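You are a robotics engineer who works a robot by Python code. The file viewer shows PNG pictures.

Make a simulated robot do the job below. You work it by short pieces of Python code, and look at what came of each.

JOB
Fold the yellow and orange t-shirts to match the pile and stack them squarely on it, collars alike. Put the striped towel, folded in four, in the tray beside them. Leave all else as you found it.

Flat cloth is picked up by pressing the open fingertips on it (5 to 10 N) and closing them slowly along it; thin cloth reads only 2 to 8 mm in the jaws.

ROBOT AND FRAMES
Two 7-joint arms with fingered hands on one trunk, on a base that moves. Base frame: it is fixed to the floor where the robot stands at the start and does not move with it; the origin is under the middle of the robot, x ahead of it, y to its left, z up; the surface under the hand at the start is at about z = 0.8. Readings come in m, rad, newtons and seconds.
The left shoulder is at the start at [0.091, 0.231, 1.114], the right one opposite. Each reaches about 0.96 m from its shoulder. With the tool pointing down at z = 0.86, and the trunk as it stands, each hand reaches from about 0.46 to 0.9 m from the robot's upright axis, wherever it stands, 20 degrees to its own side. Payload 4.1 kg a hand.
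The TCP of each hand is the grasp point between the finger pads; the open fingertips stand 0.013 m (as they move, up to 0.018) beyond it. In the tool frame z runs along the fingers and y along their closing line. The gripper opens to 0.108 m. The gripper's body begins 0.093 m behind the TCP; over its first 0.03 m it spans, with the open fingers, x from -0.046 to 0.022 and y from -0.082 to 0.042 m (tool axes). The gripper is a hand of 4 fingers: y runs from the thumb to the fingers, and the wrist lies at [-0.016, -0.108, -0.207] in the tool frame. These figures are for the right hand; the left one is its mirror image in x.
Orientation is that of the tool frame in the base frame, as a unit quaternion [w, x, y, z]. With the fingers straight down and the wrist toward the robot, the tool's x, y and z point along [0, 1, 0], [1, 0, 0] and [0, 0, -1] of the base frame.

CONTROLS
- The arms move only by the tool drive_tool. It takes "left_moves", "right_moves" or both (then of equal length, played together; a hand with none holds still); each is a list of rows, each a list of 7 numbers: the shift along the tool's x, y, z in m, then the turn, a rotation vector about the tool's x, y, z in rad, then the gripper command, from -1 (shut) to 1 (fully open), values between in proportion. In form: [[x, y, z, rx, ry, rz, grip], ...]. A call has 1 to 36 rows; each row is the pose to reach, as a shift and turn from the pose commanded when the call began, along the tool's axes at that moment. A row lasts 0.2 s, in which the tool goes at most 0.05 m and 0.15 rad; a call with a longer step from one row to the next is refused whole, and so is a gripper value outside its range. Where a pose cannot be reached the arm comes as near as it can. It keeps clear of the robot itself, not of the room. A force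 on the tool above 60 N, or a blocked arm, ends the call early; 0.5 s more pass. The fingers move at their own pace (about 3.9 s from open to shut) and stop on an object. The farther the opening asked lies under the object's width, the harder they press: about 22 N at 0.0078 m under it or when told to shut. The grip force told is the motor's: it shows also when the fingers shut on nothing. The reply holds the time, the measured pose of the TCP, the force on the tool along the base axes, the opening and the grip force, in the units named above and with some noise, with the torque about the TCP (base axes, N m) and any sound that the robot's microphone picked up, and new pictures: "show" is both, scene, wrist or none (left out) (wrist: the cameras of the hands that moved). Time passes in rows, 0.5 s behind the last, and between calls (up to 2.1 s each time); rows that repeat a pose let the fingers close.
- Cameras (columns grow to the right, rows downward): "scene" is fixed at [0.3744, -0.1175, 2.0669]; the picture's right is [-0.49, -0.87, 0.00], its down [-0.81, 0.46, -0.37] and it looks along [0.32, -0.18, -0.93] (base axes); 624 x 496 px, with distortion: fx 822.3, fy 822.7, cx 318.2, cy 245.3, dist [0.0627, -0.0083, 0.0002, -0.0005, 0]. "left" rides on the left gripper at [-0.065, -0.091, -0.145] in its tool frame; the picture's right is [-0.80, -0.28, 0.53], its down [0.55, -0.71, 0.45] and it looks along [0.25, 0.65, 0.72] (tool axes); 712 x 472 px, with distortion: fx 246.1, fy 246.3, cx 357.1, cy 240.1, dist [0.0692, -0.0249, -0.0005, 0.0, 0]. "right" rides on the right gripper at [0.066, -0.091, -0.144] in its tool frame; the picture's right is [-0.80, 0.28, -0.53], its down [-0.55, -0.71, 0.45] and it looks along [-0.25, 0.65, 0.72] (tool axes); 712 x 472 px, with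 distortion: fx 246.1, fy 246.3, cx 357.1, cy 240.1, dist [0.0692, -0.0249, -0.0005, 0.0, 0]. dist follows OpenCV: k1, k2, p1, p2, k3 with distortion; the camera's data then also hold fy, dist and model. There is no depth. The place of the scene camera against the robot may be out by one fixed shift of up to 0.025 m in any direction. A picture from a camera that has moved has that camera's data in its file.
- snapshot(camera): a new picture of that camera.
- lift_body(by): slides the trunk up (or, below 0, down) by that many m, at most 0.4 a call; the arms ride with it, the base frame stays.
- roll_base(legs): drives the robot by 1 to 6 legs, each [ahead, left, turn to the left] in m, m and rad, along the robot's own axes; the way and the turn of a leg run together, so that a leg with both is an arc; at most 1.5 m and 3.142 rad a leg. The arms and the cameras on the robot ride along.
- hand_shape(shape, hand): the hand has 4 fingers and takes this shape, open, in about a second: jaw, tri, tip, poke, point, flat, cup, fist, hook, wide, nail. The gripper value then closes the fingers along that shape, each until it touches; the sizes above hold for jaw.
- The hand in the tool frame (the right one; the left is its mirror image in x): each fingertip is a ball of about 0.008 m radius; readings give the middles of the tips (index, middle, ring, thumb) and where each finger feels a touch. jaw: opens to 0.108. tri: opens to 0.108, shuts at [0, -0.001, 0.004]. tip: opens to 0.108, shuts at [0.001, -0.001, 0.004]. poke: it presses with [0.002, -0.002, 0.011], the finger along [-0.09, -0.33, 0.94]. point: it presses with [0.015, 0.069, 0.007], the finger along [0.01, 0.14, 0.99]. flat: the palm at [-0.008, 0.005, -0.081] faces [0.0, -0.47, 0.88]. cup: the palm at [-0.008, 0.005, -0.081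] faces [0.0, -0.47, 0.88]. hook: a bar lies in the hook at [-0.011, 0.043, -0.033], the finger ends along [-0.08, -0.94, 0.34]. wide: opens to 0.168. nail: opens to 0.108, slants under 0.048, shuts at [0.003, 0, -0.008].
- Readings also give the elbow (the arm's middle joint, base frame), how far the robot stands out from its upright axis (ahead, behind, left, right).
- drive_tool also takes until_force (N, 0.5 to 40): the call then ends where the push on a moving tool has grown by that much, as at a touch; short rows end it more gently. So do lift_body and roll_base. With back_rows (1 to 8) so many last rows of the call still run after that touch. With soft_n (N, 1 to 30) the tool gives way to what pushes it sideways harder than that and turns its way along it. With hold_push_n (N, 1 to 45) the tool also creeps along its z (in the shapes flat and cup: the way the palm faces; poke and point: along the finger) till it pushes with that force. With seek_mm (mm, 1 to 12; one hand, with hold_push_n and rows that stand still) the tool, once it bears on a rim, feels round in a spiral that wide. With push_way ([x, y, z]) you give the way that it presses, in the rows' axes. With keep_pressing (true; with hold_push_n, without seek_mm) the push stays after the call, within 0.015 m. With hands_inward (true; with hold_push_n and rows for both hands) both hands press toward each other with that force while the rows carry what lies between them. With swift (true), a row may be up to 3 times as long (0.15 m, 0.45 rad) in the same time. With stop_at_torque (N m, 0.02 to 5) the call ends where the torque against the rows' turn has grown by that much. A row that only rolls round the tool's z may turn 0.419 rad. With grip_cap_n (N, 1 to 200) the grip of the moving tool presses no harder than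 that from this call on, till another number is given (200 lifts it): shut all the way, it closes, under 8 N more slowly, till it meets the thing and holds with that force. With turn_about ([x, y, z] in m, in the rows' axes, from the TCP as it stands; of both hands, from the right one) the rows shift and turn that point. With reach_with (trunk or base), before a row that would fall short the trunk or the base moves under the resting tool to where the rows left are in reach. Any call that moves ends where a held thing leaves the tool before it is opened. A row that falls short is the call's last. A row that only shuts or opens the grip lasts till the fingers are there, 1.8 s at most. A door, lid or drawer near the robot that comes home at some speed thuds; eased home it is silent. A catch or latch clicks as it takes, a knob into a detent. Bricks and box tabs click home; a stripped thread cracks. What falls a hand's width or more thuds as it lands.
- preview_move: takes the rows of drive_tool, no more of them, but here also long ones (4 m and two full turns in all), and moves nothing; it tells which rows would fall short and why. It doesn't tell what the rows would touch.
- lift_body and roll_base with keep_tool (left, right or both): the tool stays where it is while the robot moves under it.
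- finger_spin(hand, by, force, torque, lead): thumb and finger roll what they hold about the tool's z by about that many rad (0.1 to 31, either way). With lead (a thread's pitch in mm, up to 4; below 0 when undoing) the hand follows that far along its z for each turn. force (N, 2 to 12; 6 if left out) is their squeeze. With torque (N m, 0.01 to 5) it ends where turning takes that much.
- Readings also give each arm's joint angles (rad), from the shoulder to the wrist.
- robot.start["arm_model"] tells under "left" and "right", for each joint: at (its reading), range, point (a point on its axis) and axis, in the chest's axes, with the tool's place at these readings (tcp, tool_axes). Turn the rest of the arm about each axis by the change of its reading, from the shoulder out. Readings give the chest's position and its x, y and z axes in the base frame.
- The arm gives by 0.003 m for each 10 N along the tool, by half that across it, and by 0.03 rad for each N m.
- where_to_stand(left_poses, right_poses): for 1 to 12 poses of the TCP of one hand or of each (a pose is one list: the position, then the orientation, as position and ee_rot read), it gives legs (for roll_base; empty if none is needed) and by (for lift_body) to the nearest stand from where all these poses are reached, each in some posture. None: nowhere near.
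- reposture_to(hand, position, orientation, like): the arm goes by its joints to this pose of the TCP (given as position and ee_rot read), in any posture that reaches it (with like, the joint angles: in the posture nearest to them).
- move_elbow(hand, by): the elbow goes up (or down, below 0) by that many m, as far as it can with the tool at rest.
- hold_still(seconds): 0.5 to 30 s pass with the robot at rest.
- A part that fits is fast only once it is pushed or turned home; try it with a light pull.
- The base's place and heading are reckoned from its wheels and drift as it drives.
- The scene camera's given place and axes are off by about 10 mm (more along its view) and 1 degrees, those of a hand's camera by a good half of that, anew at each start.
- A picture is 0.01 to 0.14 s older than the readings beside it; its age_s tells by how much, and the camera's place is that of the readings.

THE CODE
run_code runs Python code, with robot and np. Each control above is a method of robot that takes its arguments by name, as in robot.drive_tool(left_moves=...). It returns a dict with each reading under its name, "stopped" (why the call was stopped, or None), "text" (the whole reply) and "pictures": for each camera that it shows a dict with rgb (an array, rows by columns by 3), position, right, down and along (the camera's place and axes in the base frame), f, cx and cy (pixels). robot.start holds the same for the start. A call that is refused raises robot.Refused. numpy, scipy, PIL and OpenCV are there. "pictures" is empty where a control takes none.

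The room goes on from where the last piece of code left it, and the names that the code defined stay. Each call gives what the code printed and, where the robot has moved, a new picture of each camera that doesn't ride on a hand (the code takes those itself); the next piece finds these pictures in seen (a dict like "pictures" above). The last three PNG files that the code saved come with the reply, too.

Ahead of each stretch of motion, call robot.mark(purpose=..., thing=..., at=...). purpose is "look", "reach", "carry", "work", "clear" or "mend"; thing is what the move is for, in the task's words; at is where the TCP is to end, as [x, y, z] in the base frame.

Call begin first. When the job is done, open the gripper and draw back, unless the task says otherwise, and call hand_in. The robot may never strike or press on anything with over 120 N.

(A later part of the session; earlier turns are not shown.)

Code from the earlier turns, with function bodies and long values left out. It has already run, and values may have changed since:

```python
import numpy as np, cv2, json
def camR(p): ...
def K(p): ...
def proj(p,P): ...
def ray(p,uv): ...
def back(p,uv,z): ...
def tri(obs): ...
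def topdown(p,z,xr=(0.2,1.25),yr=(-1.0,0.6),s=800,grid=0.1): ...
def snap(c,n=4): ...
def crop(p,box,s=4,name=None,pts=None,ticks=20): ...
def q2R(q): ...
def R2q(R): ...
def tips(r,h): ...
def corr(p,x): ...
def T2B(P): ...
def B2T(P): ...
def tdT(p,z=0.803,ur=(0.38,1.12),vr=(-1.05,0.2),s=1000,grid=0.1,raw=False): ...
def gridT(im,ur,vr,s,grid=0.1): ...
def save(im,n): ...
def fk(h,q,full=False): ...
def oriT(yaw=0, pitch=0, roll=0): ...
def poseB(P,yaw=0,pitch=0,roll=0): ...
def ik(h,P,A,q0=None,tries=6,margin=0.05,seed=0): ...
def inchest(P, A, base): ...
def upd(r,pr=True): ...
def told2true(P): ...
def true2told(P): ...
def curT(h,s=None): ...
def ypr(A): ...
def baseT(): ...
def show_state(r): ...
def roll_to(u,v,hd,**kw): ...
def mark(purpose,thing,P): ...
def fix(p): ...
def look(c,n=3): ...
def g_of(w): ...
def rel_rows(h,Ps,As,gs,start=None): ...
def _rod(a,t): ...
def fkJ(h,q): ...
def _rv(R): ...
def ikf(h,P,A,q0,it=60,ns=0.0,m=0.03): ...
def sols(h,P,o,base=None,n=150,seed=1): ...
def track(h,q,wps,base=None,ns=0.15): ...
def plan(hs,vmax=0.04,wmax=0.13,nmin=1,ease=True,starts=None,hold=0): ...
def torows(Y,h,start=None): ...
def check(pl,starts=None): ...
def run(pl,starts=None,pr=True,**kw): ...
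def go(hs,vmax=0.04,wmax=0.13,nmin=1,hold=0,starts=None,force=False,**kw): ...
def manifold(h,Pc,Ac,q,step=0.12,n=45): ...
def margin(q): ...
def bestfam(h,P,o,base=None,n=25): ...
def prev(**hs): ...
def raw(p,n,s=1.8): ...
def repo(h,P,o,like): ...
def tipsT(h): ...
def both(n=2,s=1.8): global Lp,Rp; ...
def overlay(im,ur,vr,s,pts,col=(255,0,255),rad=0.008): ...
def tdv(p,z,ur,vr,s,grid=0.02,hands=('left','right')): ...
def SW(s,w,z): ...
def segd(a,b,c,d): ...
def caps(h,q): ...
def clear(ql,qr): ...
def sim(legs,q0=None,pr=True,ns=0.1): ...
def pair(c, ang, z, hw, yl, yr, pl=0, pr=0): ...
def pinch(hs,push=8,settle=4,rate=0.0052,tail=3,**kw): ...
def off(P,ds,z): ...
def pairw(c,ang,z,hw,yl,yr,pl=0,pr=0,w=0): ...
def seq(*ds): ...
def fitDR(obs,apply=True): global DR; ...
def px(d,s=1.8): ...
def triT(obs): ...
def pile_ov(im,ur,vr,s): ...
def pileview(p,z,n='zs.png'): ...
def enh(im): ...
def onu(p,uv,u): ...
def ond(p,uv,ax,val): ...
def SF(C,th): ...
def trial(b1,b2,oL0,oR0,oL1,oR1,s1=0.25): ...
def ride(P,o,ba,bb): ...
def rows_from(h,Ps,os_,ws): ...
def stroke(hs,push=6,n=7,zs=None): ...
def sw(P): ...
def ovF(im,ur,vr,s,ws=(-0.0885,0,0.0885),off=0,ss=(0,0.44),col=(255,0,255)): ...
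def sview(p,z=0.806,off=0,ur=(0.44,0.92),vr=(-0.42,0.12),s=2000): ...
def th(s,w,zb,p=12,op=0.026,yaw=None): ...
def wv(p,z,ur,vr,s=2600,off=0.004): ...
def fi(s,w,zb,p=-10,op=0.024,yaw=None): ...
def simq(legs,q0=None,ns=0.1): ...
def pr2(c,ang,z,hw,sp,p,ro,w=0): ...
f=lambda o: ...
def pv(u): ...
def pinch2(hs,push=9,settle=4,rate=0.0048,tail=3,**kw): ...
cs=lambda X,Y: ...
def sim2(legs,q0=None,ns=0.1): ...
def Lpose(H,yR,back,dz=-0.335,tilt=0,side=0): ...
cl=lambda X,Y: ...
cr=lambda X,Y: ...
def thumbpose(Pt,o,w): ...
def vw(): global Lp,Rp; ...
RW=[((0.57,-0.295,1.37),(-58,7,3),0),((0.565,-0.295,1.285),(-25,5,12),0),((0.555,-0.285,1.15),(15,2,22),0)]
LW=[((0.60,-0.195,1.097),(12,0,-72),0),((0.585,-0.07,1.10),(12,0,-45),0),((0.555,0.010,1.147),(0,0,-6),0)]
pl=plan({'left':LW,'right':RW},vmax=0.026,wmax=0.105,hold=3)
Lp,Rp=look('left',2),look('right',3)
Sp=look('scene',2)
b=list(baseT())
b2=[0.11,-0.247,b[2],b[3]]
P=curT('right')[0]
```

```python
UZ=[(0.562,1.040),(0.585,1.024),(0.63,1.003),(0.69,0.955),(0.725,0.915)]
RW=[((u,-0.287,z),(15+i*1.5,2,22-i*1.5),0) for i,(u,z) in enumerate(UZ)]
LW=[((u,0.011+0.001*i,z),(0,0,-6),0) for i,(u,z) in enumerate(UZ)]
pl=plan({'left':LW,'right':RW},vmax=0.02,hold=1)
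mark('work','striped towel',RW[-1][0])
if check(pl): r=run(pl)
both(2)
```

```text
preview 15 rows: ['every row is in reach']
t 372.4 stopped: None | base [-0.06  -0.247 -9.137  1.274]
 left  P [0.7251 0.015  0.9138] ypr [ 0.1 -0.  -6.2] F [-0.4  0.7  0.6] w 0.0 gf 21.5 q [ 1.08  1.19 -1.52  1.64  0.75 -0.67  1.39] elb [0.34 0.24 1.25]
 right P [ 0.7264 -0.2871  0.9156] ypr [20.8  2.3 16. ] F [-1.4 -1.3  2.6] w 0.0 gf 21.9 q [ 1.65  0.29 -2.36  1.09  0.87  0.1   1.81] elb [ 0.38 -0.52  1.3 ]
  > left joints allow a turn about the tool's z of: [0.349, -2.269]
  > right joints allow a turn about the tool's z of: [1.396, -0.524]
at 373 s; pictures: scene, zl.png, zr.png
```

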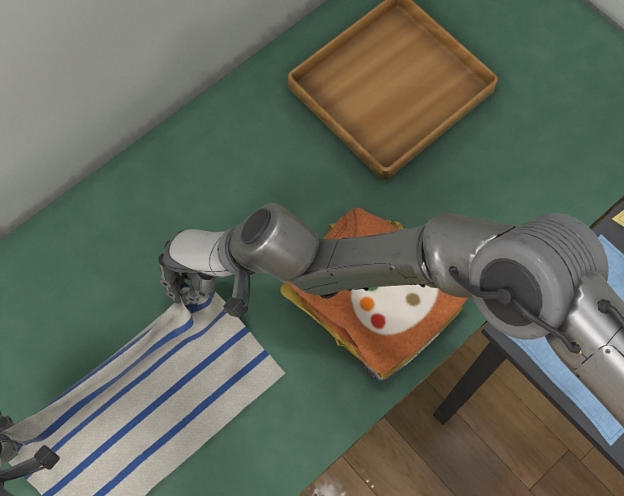

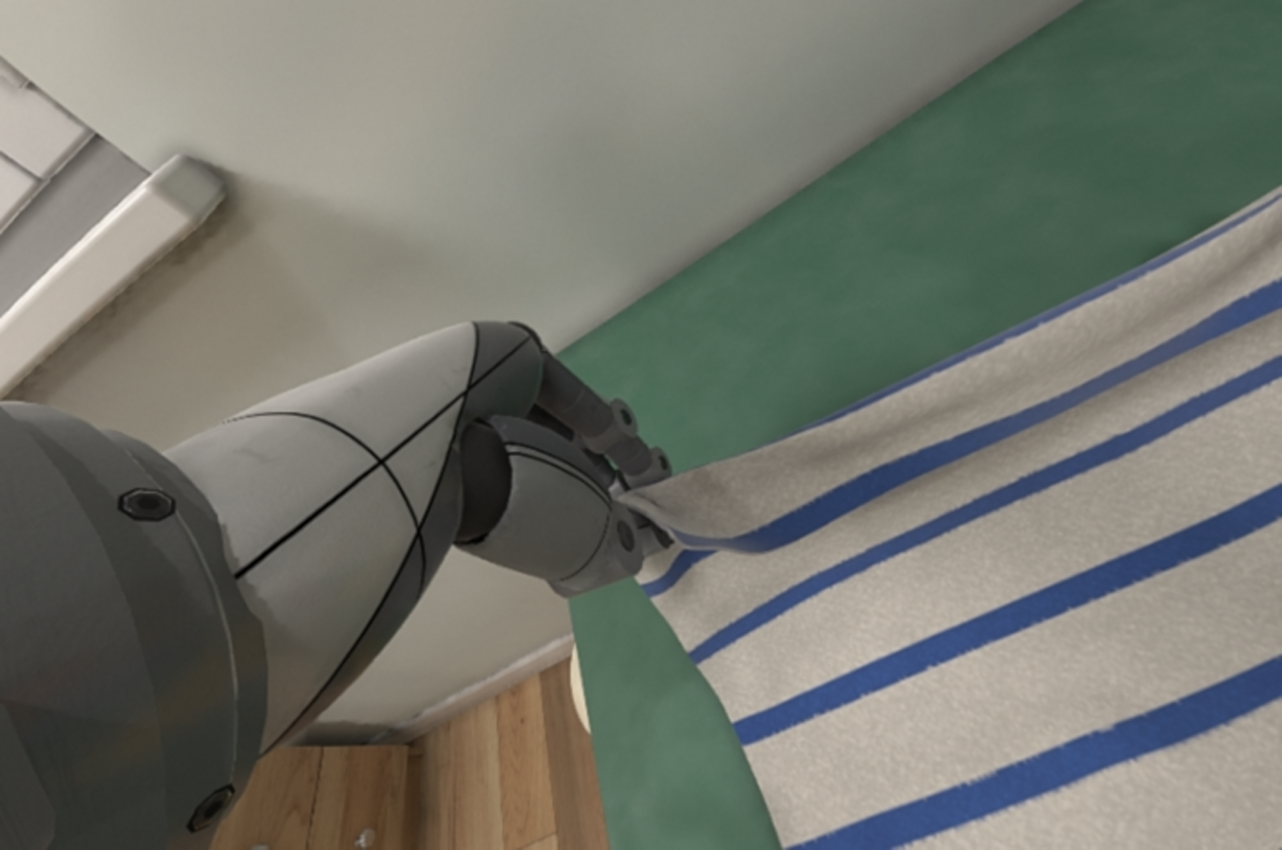

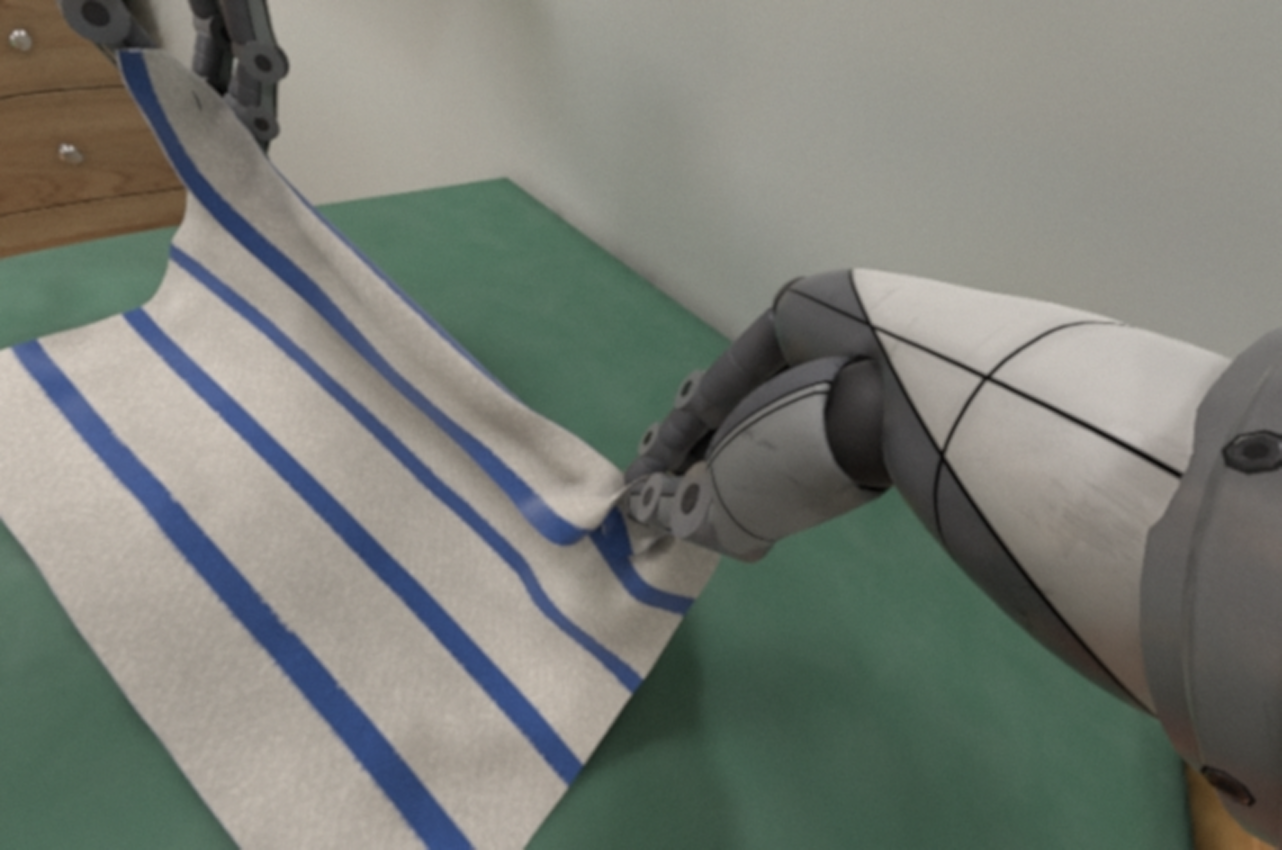

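```python
Lp,Rp=look('left',2),look('right',3); Sp=look('scene',3)
ur,vr=(0.50,0.80),(-0.40,0.10)
save(tdT(Sp,0.802,ur,vr,2400,0.02),'a.png'); save(tdT(Rp,0.802,ur,vr,2400,0.02),'b.png'); save(tdT(Lp,0.802,ur,vr,2400,0.02),'c.png')
print(tipsT('left'),tipsT('right'))
```

```text
[[0.7356 0.0051 0.9097]
 [0.7309 0.0243 0.91  ]
 [0.7267 0.0413 0.9108]
 [0.7254 0.0117 0.9129]] [[ 0.7335 -0.276   0.9133]
 [ 0.7354 -0.2923  0.9095]
 [ 0.7364 -0.3105  0.9072]
 [ 0.724  -0.2855  0.9158]]
at 373 s; pictures: a.png, b.png, c.png
```

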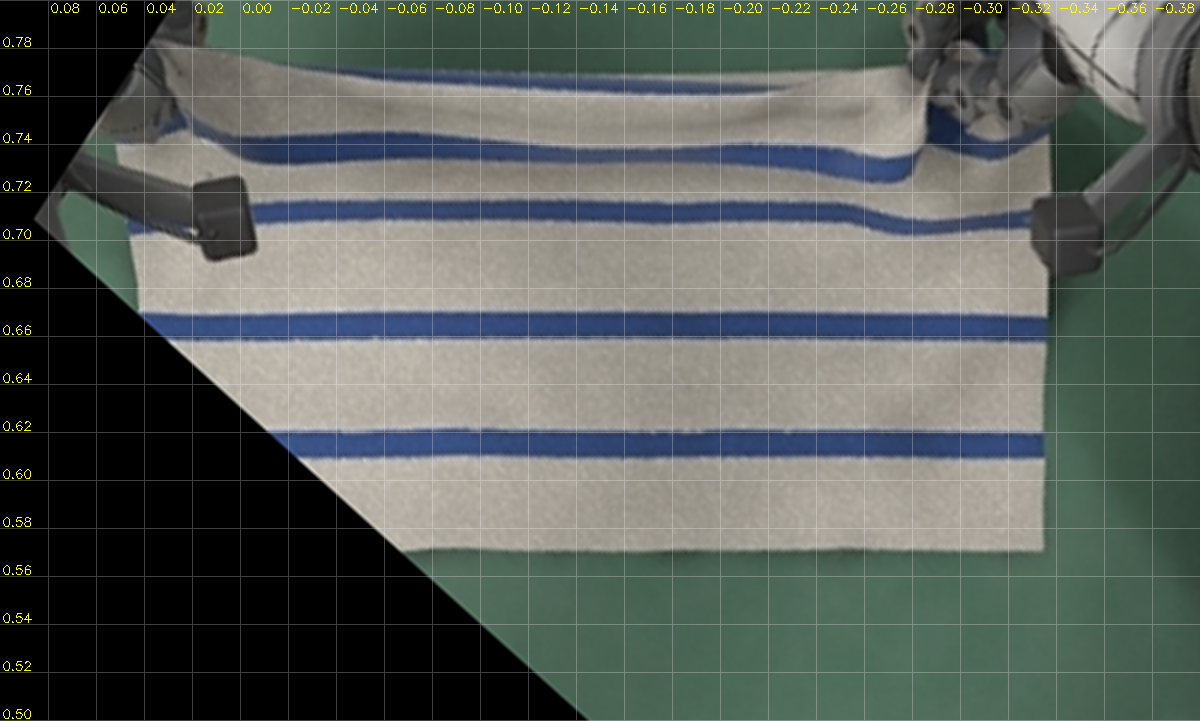

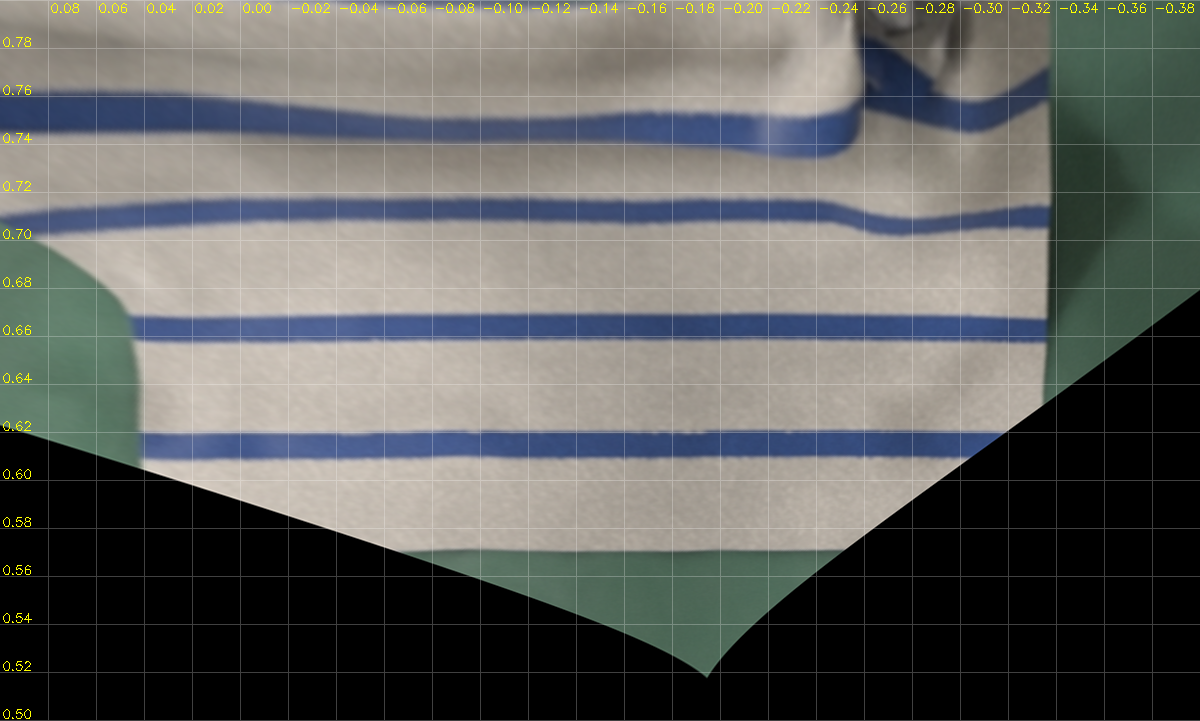

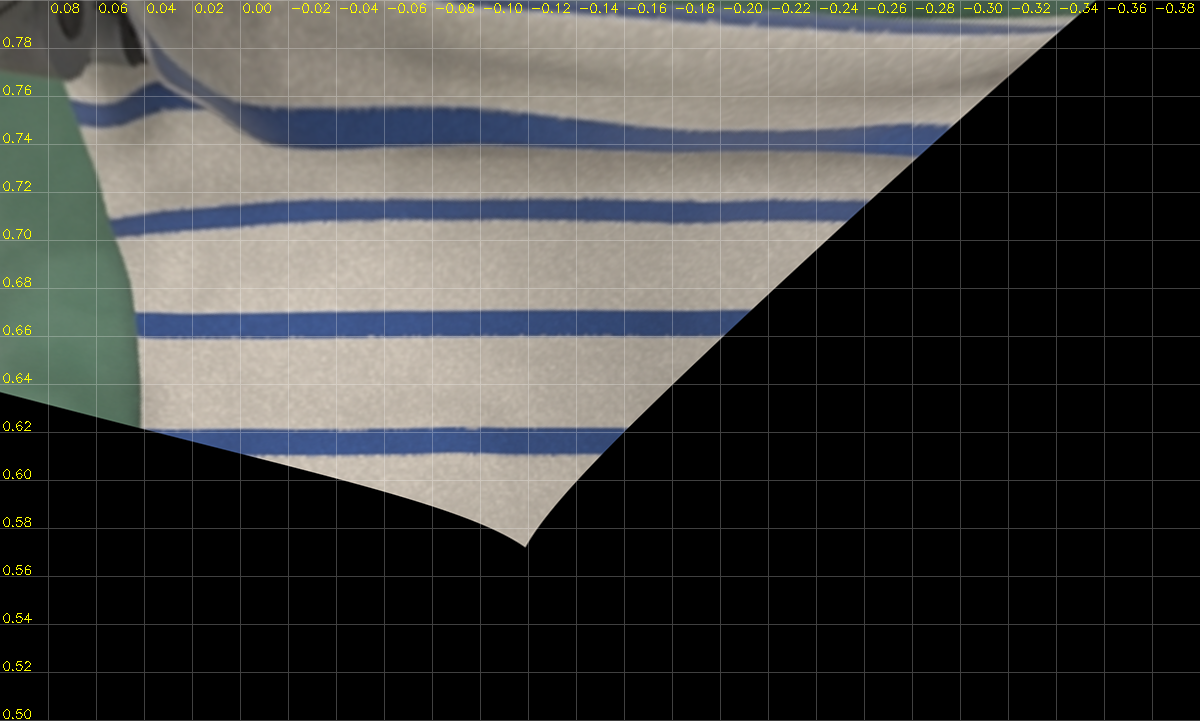

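```python
UZ=[(0.720,0.897),(0.695,0.886),(0.665,0.870),(0.641,0.848)]
RO=[(24,2,14),(28,3,11),(33,3,8),(38,3,5)]; LO=[(0,2,-6),(0,5,-5),(0,9,-4),(0,12,-3)]
RW=[((u+0.002,-0.287,z),o,0) for (u,z),o in zip(UZ,RO)]
LW=[((u-0.001,0.0145,z),o,0) for (u,z),o in zip(UZ,LO)]
pl=plan({'left':LW,'right':RW},vmax=0.017,hold=1)
mark('work','striped towel',(0.626,-0.287,0.816))
if check(pl): r=run(pl)
both(2)
Sp=look('scene',2); save(tdT(Sp,0.803,ur,vr,2400,0.02),'a.png')
```

```text
preview 9 rows: ['every row is in reach']
t 374.8 stopped: None | base [-0.06  -0.247 -9.137  1.275]
 left  P [0.6397 0.0146 0.8477] ypr [-0.1 12.1 -2.8] F [-0.4  0.1  0.7] w 0.0 gf 22.1 q [ 0.68  1.2  -1.35  1.82  0.   -0.8   1.79] elb [0.28 0.28 1.17]
 right P [ 0.6431 -0.2879  0.8473] ypr [38.   2.9  5.3] F [-0.6 -0.6  0.9] w 0.0 gf 22.2 q [ 1.47  0.42 -2.11  1.32  0.5  -0.12  1.54] elb [ 0.37 -0.58  1.25]
  > left joints allow a turn about the tool's z of: [6.109, -2.094]
  > right joints allow a turn about the tool's z of: [2.094, -0.873]
at 375 s; pictures: scene, zl.png, zr.png, a.png
```

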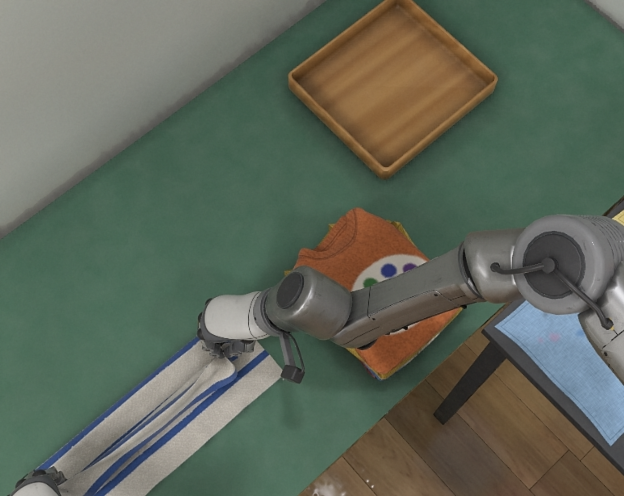

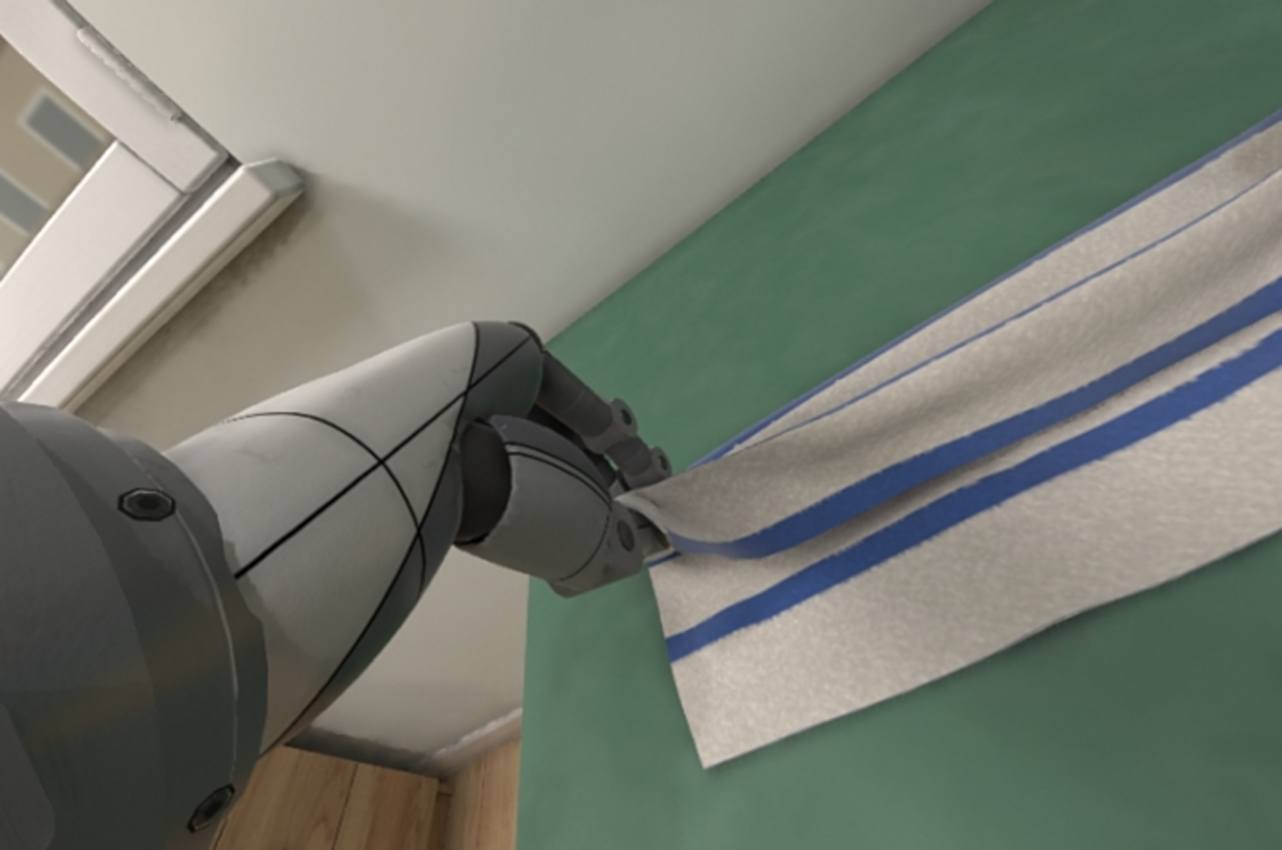

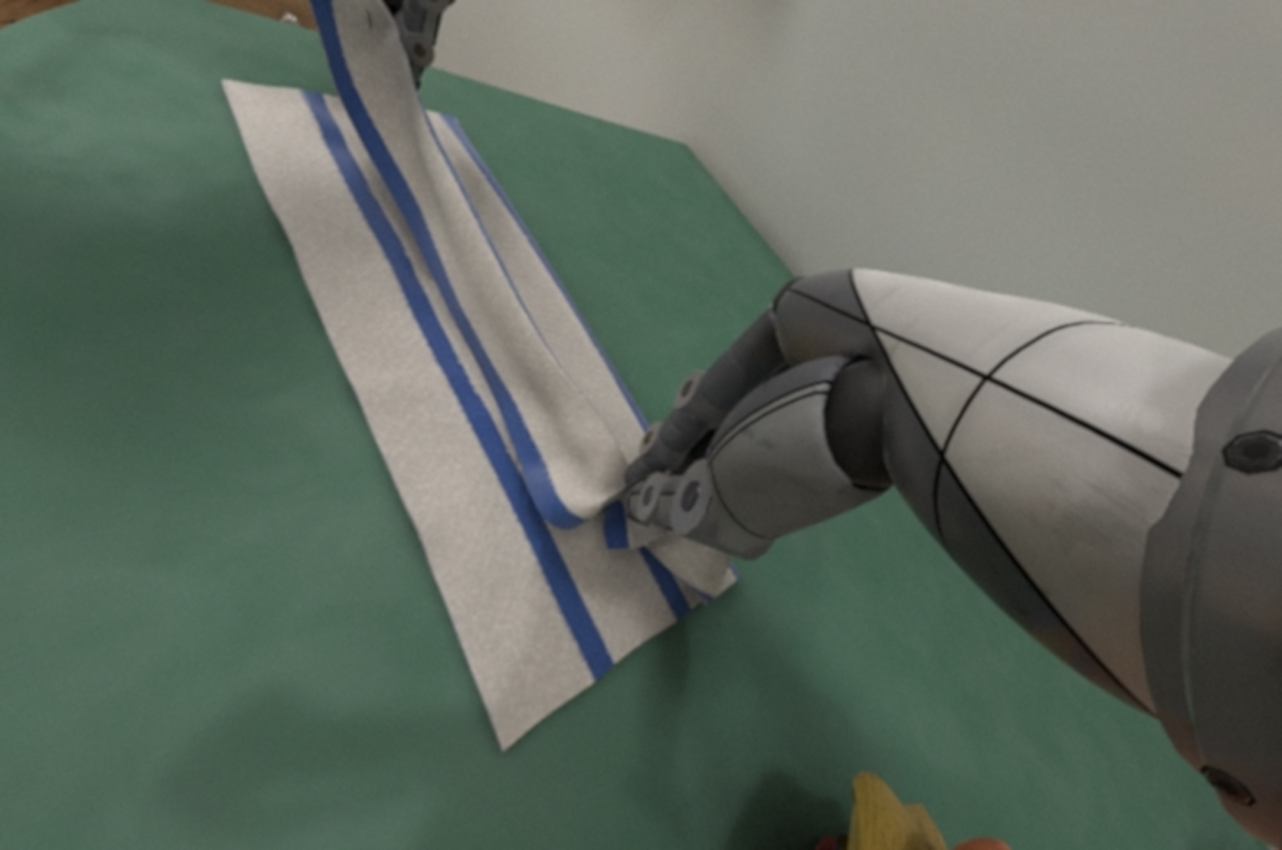

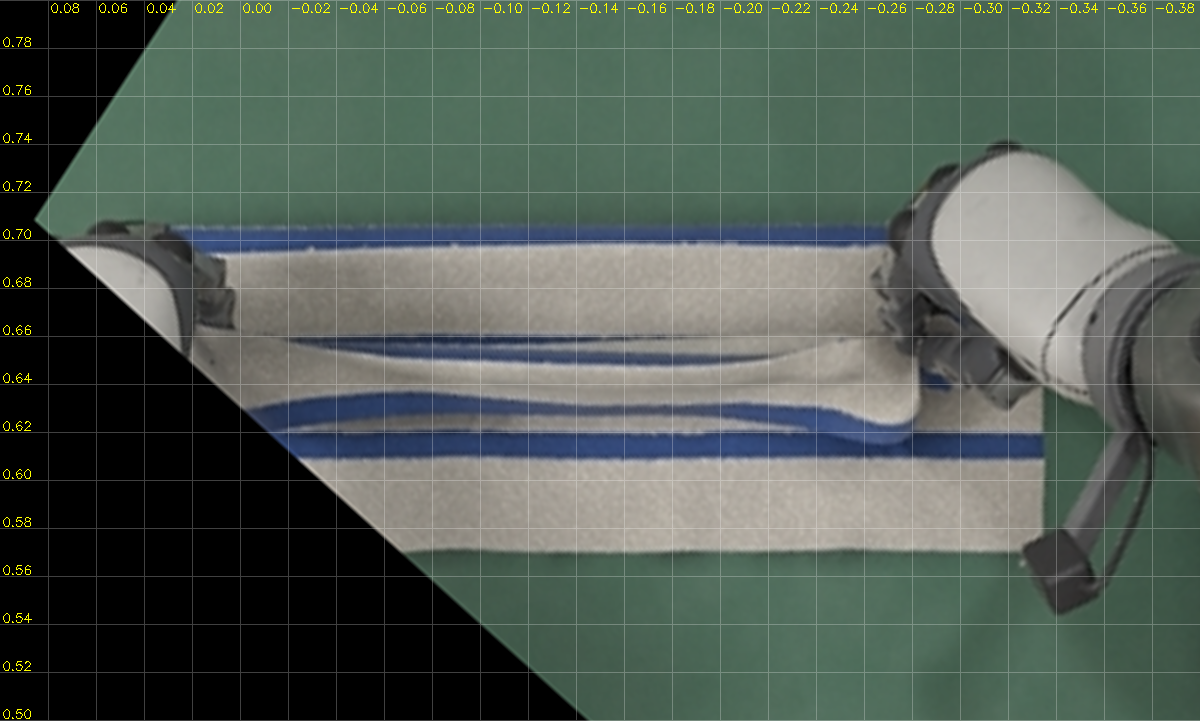

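```python
UZ=[(0.668,0.868),(0.705,0.886),(0.727,0.874),(0.731,0.851),(0.743,0.835)]
RO=[(34,3,7),(28,3,9),(26,3,9),(26,3,8),(26,3,7)]; LO=[(0,9,-3),(0,6,-3),(0,5,-3),(0,5,-3),(0,5,-3)]
RW=[((u+0.002,-0.2865,z),o,0) for (u,z),o in zip(UZ,RO)]
LW=[((u-0.001,0.0125,z),o,0) for (u,z),o in zip(UZ,LO)]
pl=plan({'left':LW,'right':RW},vmax=0.017,hold=1)
mark('mend','striped towel',RW[-1][0])
if check(pl): r=run(pl)
both(2)
Sp=look('scene',2); save(tdT(Sp,0.803,ur,vr,2400,0.02),'a.png')
```

```text
preview 11 rows: ['every row is in reach']
t 378.3 stopped: None | base [-0.06  -0.247 -9.252  1.274]
 left  P [0.7423 0.0127 0.835 ] ypr [-0.1  4.7 -3.1] F [-0.2  1.3  0.3] w 0.0 gf 21.9 q [ 0.92  1.03 -1.46  1.45  0.46 -0.62  1.5 ] elb [0.35 0.21 1.18]
 right P [ 0.7448 -0.2854  0.8354] ypr [25.9  3.   6.5] F [-1.2 -0.7  2.2] w 0.0 gf 21.8 q [ 1.46  0.11 -2.5   0.64  0.47  0.23  2.12] elb [ 0.37 -0.48  1.2 ]
  > left joints allow a turn about the tool's z of: [1.396, -1.92]
  > right joints allow a turn about the tool's z of: [0.0, -0.175]
at 378 s; pictures: scene, zl.png, zr.png, a.png
```

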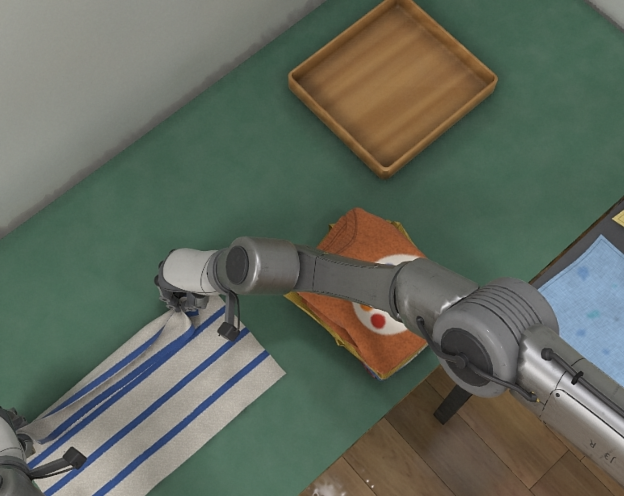

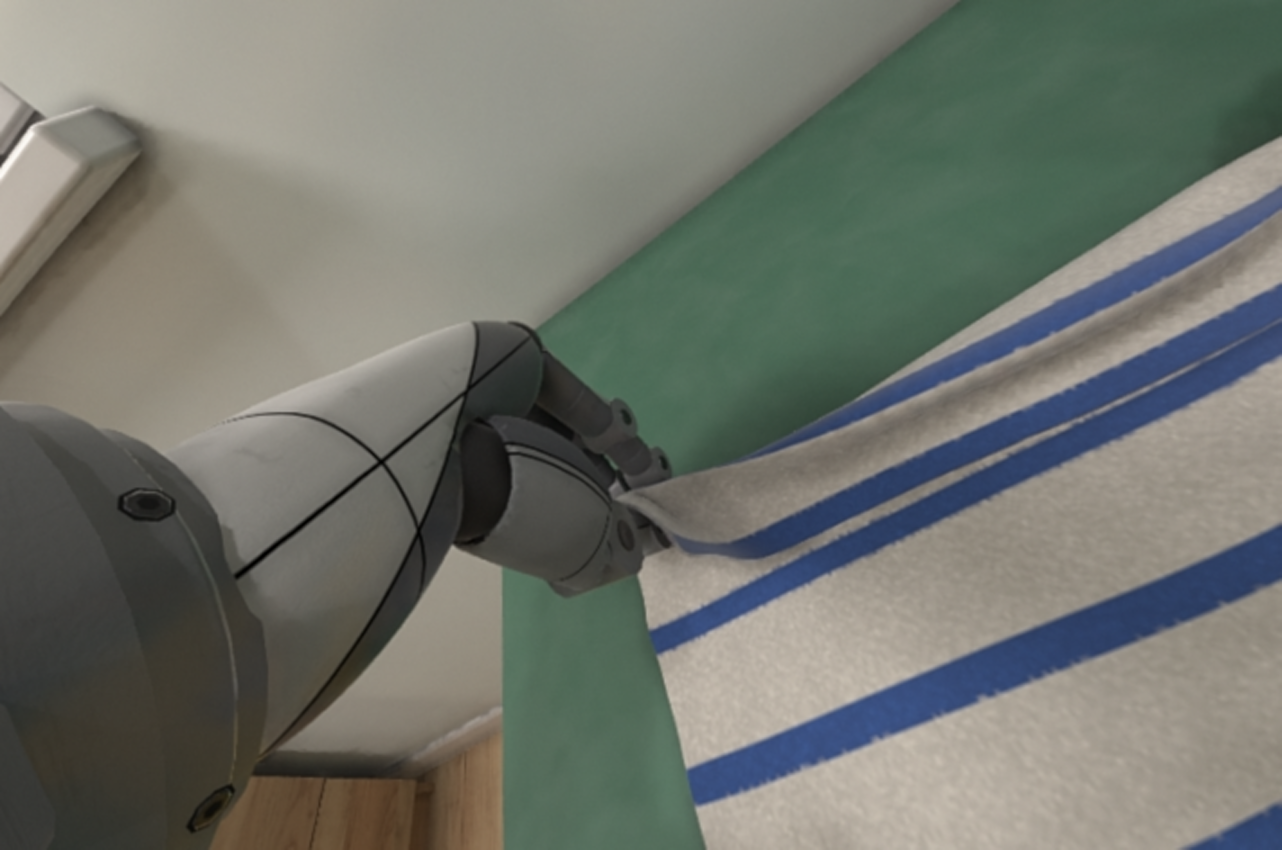

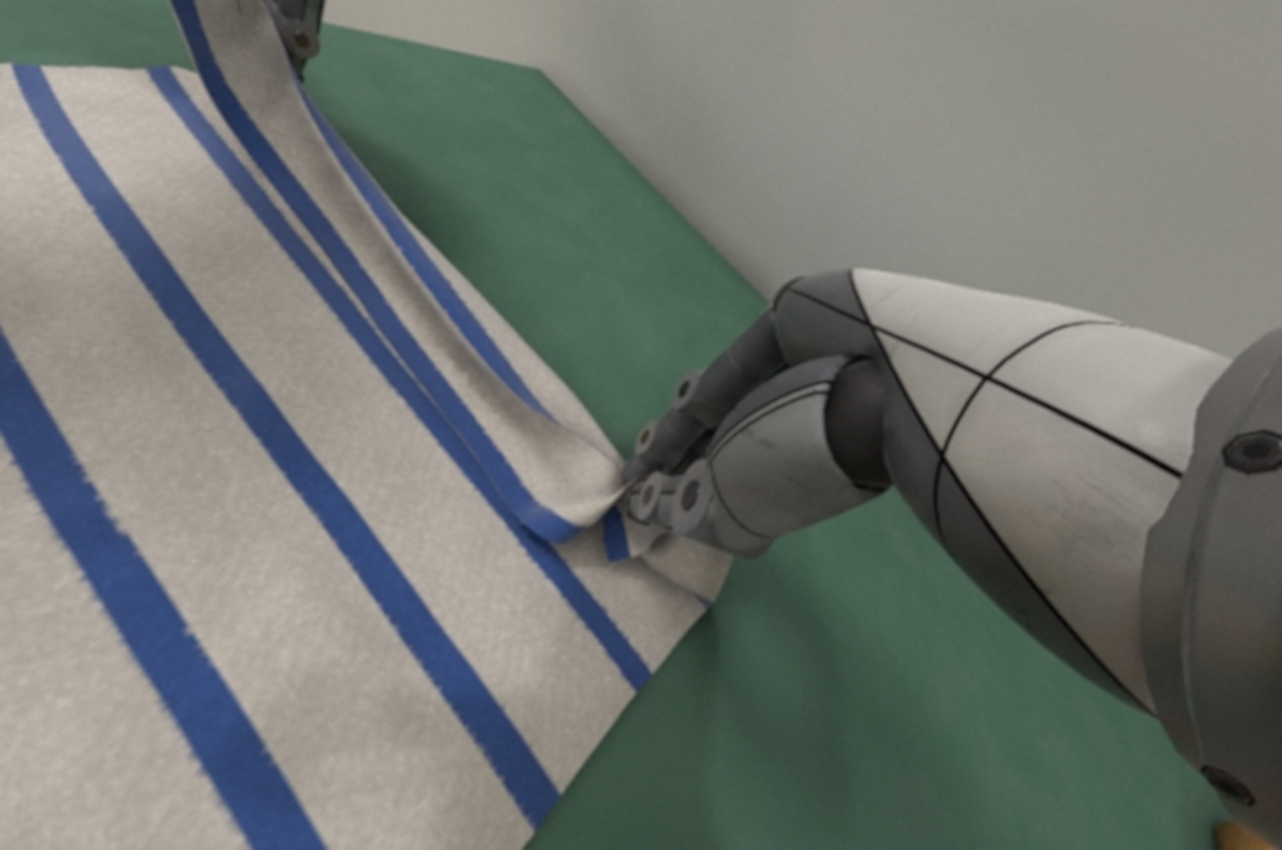

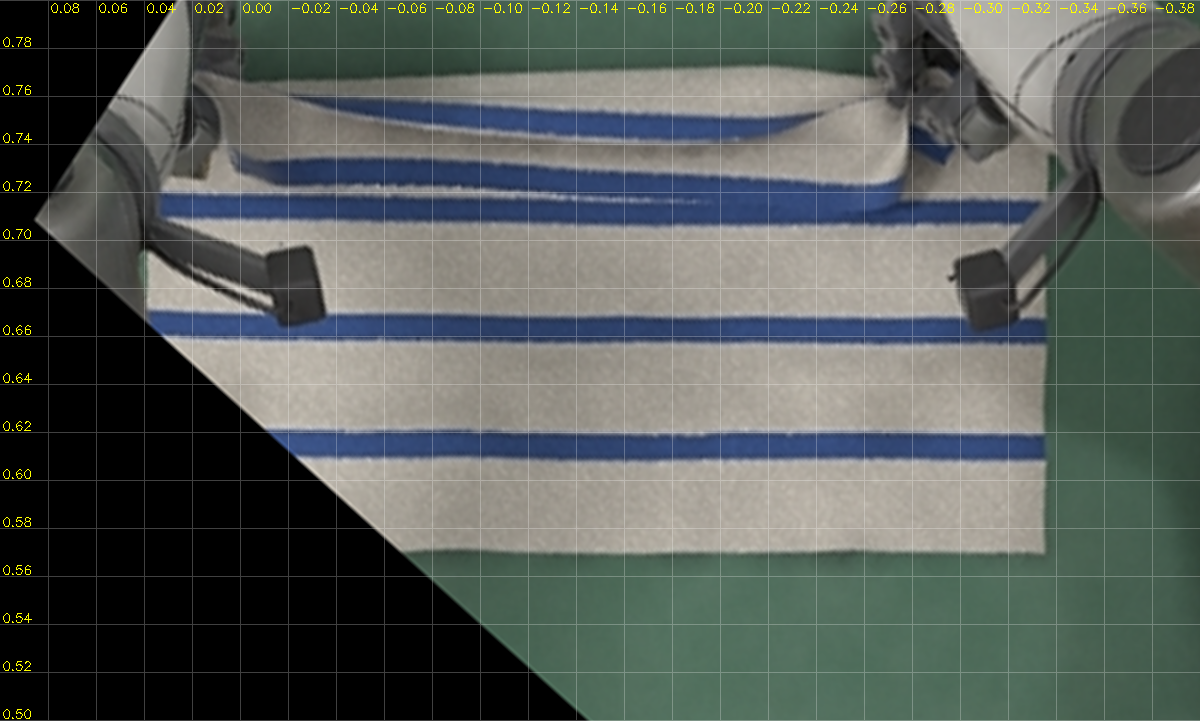

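```python
UZ=[(0.715,0.834),(0.672,0.830)]
RO=[(30,3,6),(36,3,4)]; LO=[(0,8,-3),(0,12,-3)]
RW=[((u+0.002,-0.2865,z),o,0) for (u,z),o in zip(UZ,RO)]
LW=[((u-0.002,0.0135,z),o,0) for (u,z),o in zip(UZ,LO)]
pl=plan({'left':LW,'right':RW},vmax=0.012,hold=1)
mark('work','striped towel',(0.63,-0.287,0.817))
if check(pl): r=run(pl)
both(2)
Sp=look('scene',2); save(tdT(Sp,0.803,ur,vr,2400,0.02),'a.png')
```

```text
preview 8 rows: ['every row is in reach']
t 381.1 stopped: None | base [-0.06  -0.247 -9.252  1.275]
 left  P [0.6696 0.0131 0.8297] ypr [ 0.3 11.9 -3.2] F [-1.5  0.4 -0.4] w 0.0 gf 22.0 q [ 0.68  1.12 -1.33  1.69  0.03 -0.74  1.75] elb [0.29 0.26 1.15]
 right P [ 0.6741 -0.2881  0.8299] ypr [36.   3.2  4.3] F [-0.5  0.4  1.9] w 0.0 gf 22.1 q [ 1.46  0.32 -2.21  1.07  0.22  0.02  1.91] elb [ 0.37 -0.55  1.23]
  > left joints allow a turn about the tool's z of: [6.109, -2.269]
  > right joints allow a turn about the tool's z of: [1.745, -0.698]
at 381 s; pictures: scene, zl.png, zr.png, a.png
```

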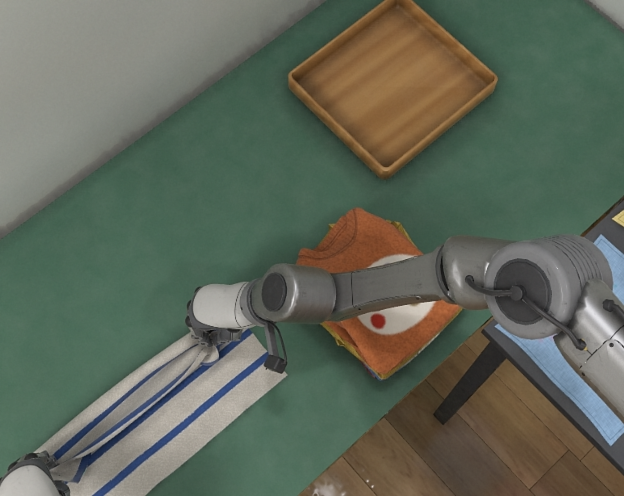

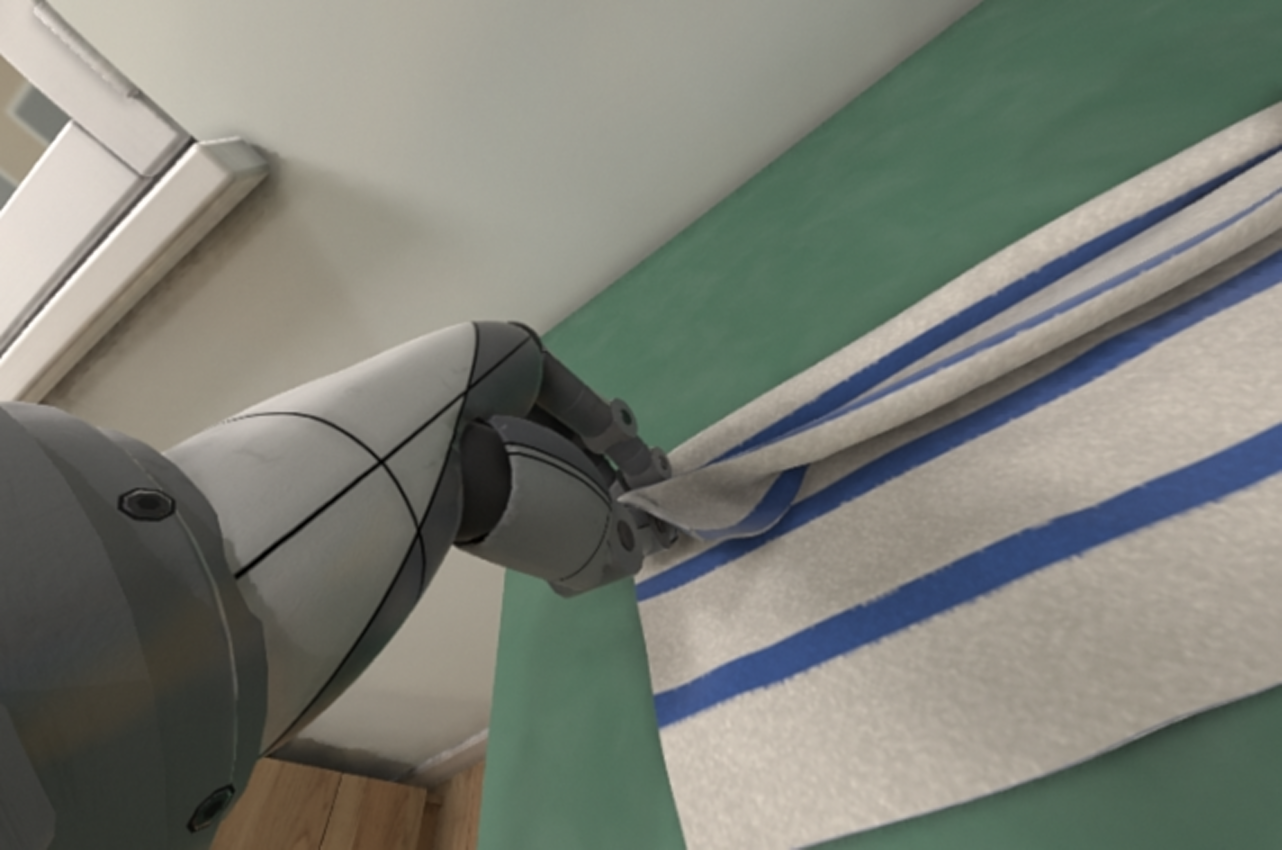

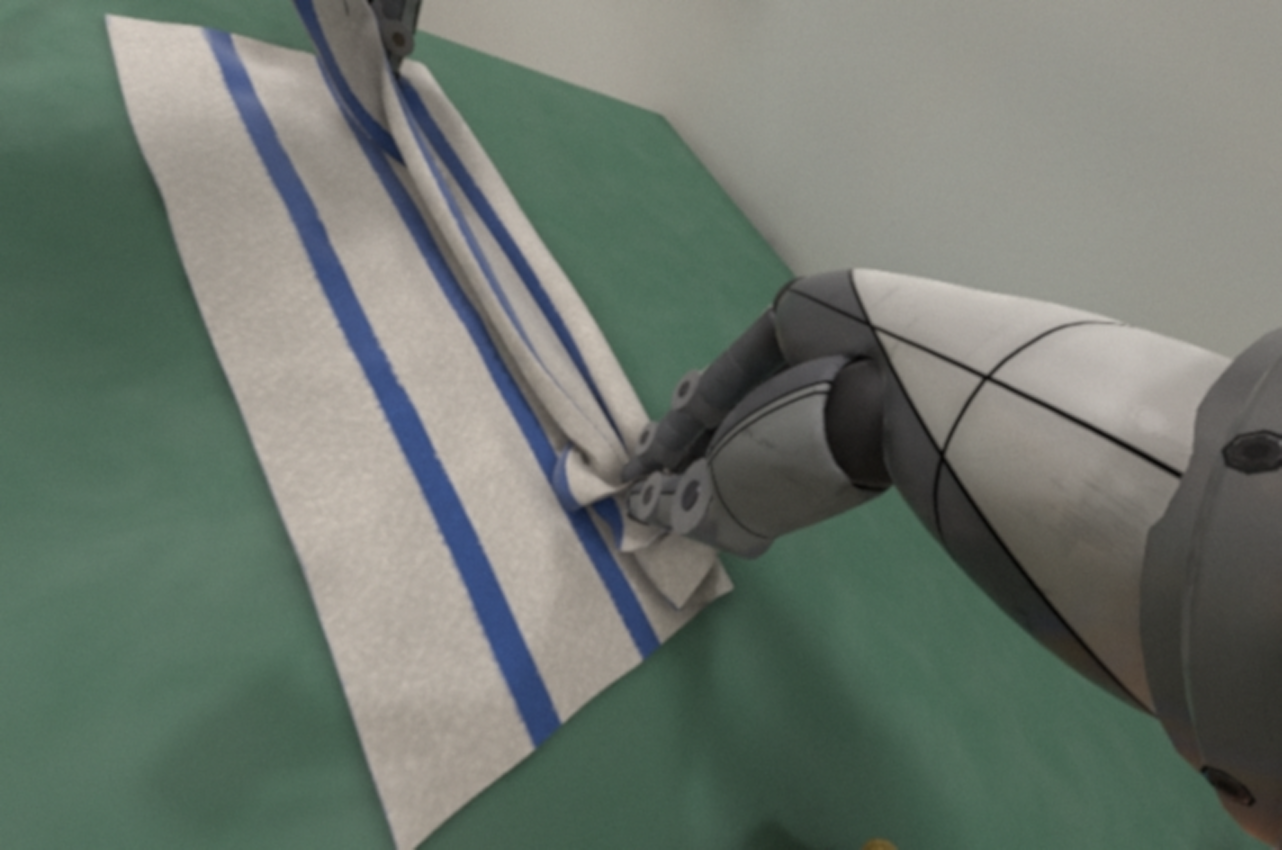

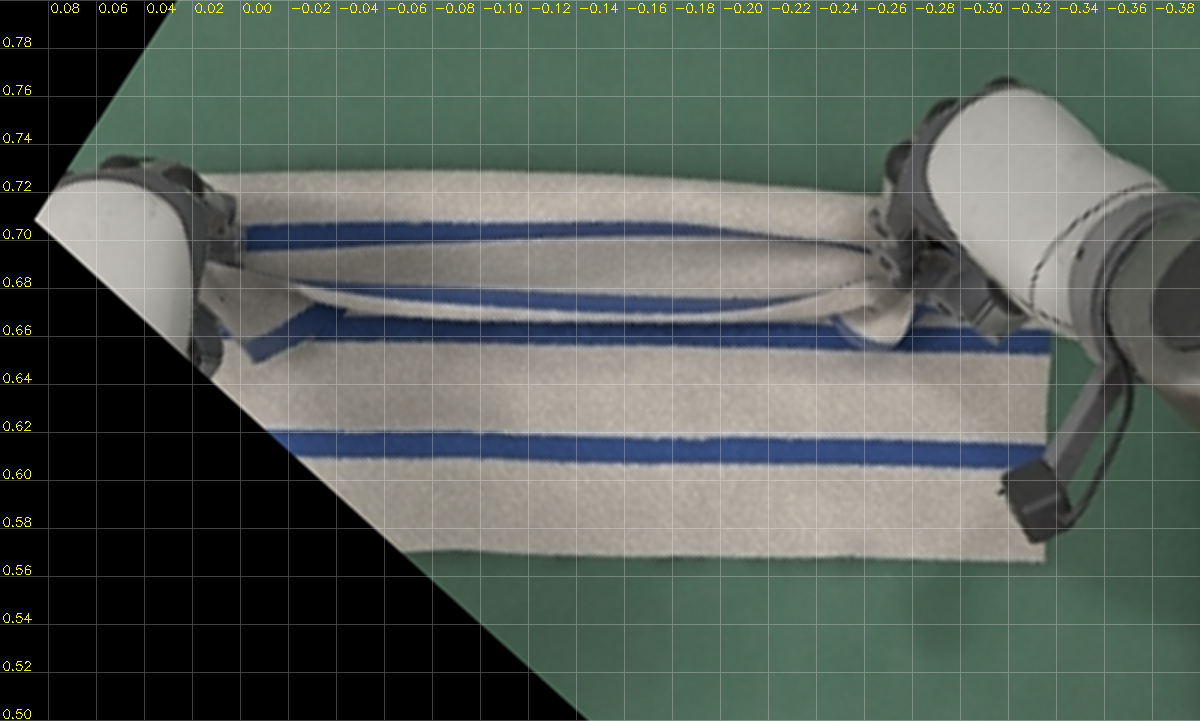

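```python
RW=[((0.682,-0.287,0.862),(26,3,9),0)]; LW=[((0.678,0.0135,0.862),(0,3,-3),0)]
mark('mend','striped towel',(0.87,-0.287,0.83))
r=go({'left':LW,'right':RW},vmax=0.015,pr=False)
b=baseT(); r=roll_to(b[0]+0.17,b[1],b[2])
both(2)
Sp=look('scene',2); ur,vr=(0.56,0.94),(-0.40,0.10); save(tdT(Sp,0.803,ur,vr,2400,0.02),'a.png')
```

```text
preview 3 rows: ['every row is in reach']
t 384.8 stopped: None | base [ 0.109 -0.244 -9.252  1.275]
 left  P [0.8451 0.0146 0.8625] ypr [ 0.2  3.3 -2.9] F [-1.9 -0.6  0.4] w 0.0 gf 22.3 q [ 0.86  1.18 -1.42  1.74  0.4  -0.76  1.56] elb [0.48 0.26 1.2 ]
 right P [ 0.8493 -0.2854  0.8621] ypr [26.1  2.8  8.7] F [-1.5 -0.2  0.9] w 0.0 gf 22.1 q [ 1.54  0.35 -2.23  1.17  0.32 -0.06  2.04] elb [ 0.54 -0.55  1.26]
at 385 s; pictures: scene, zl.png, zr.png, a.png
```

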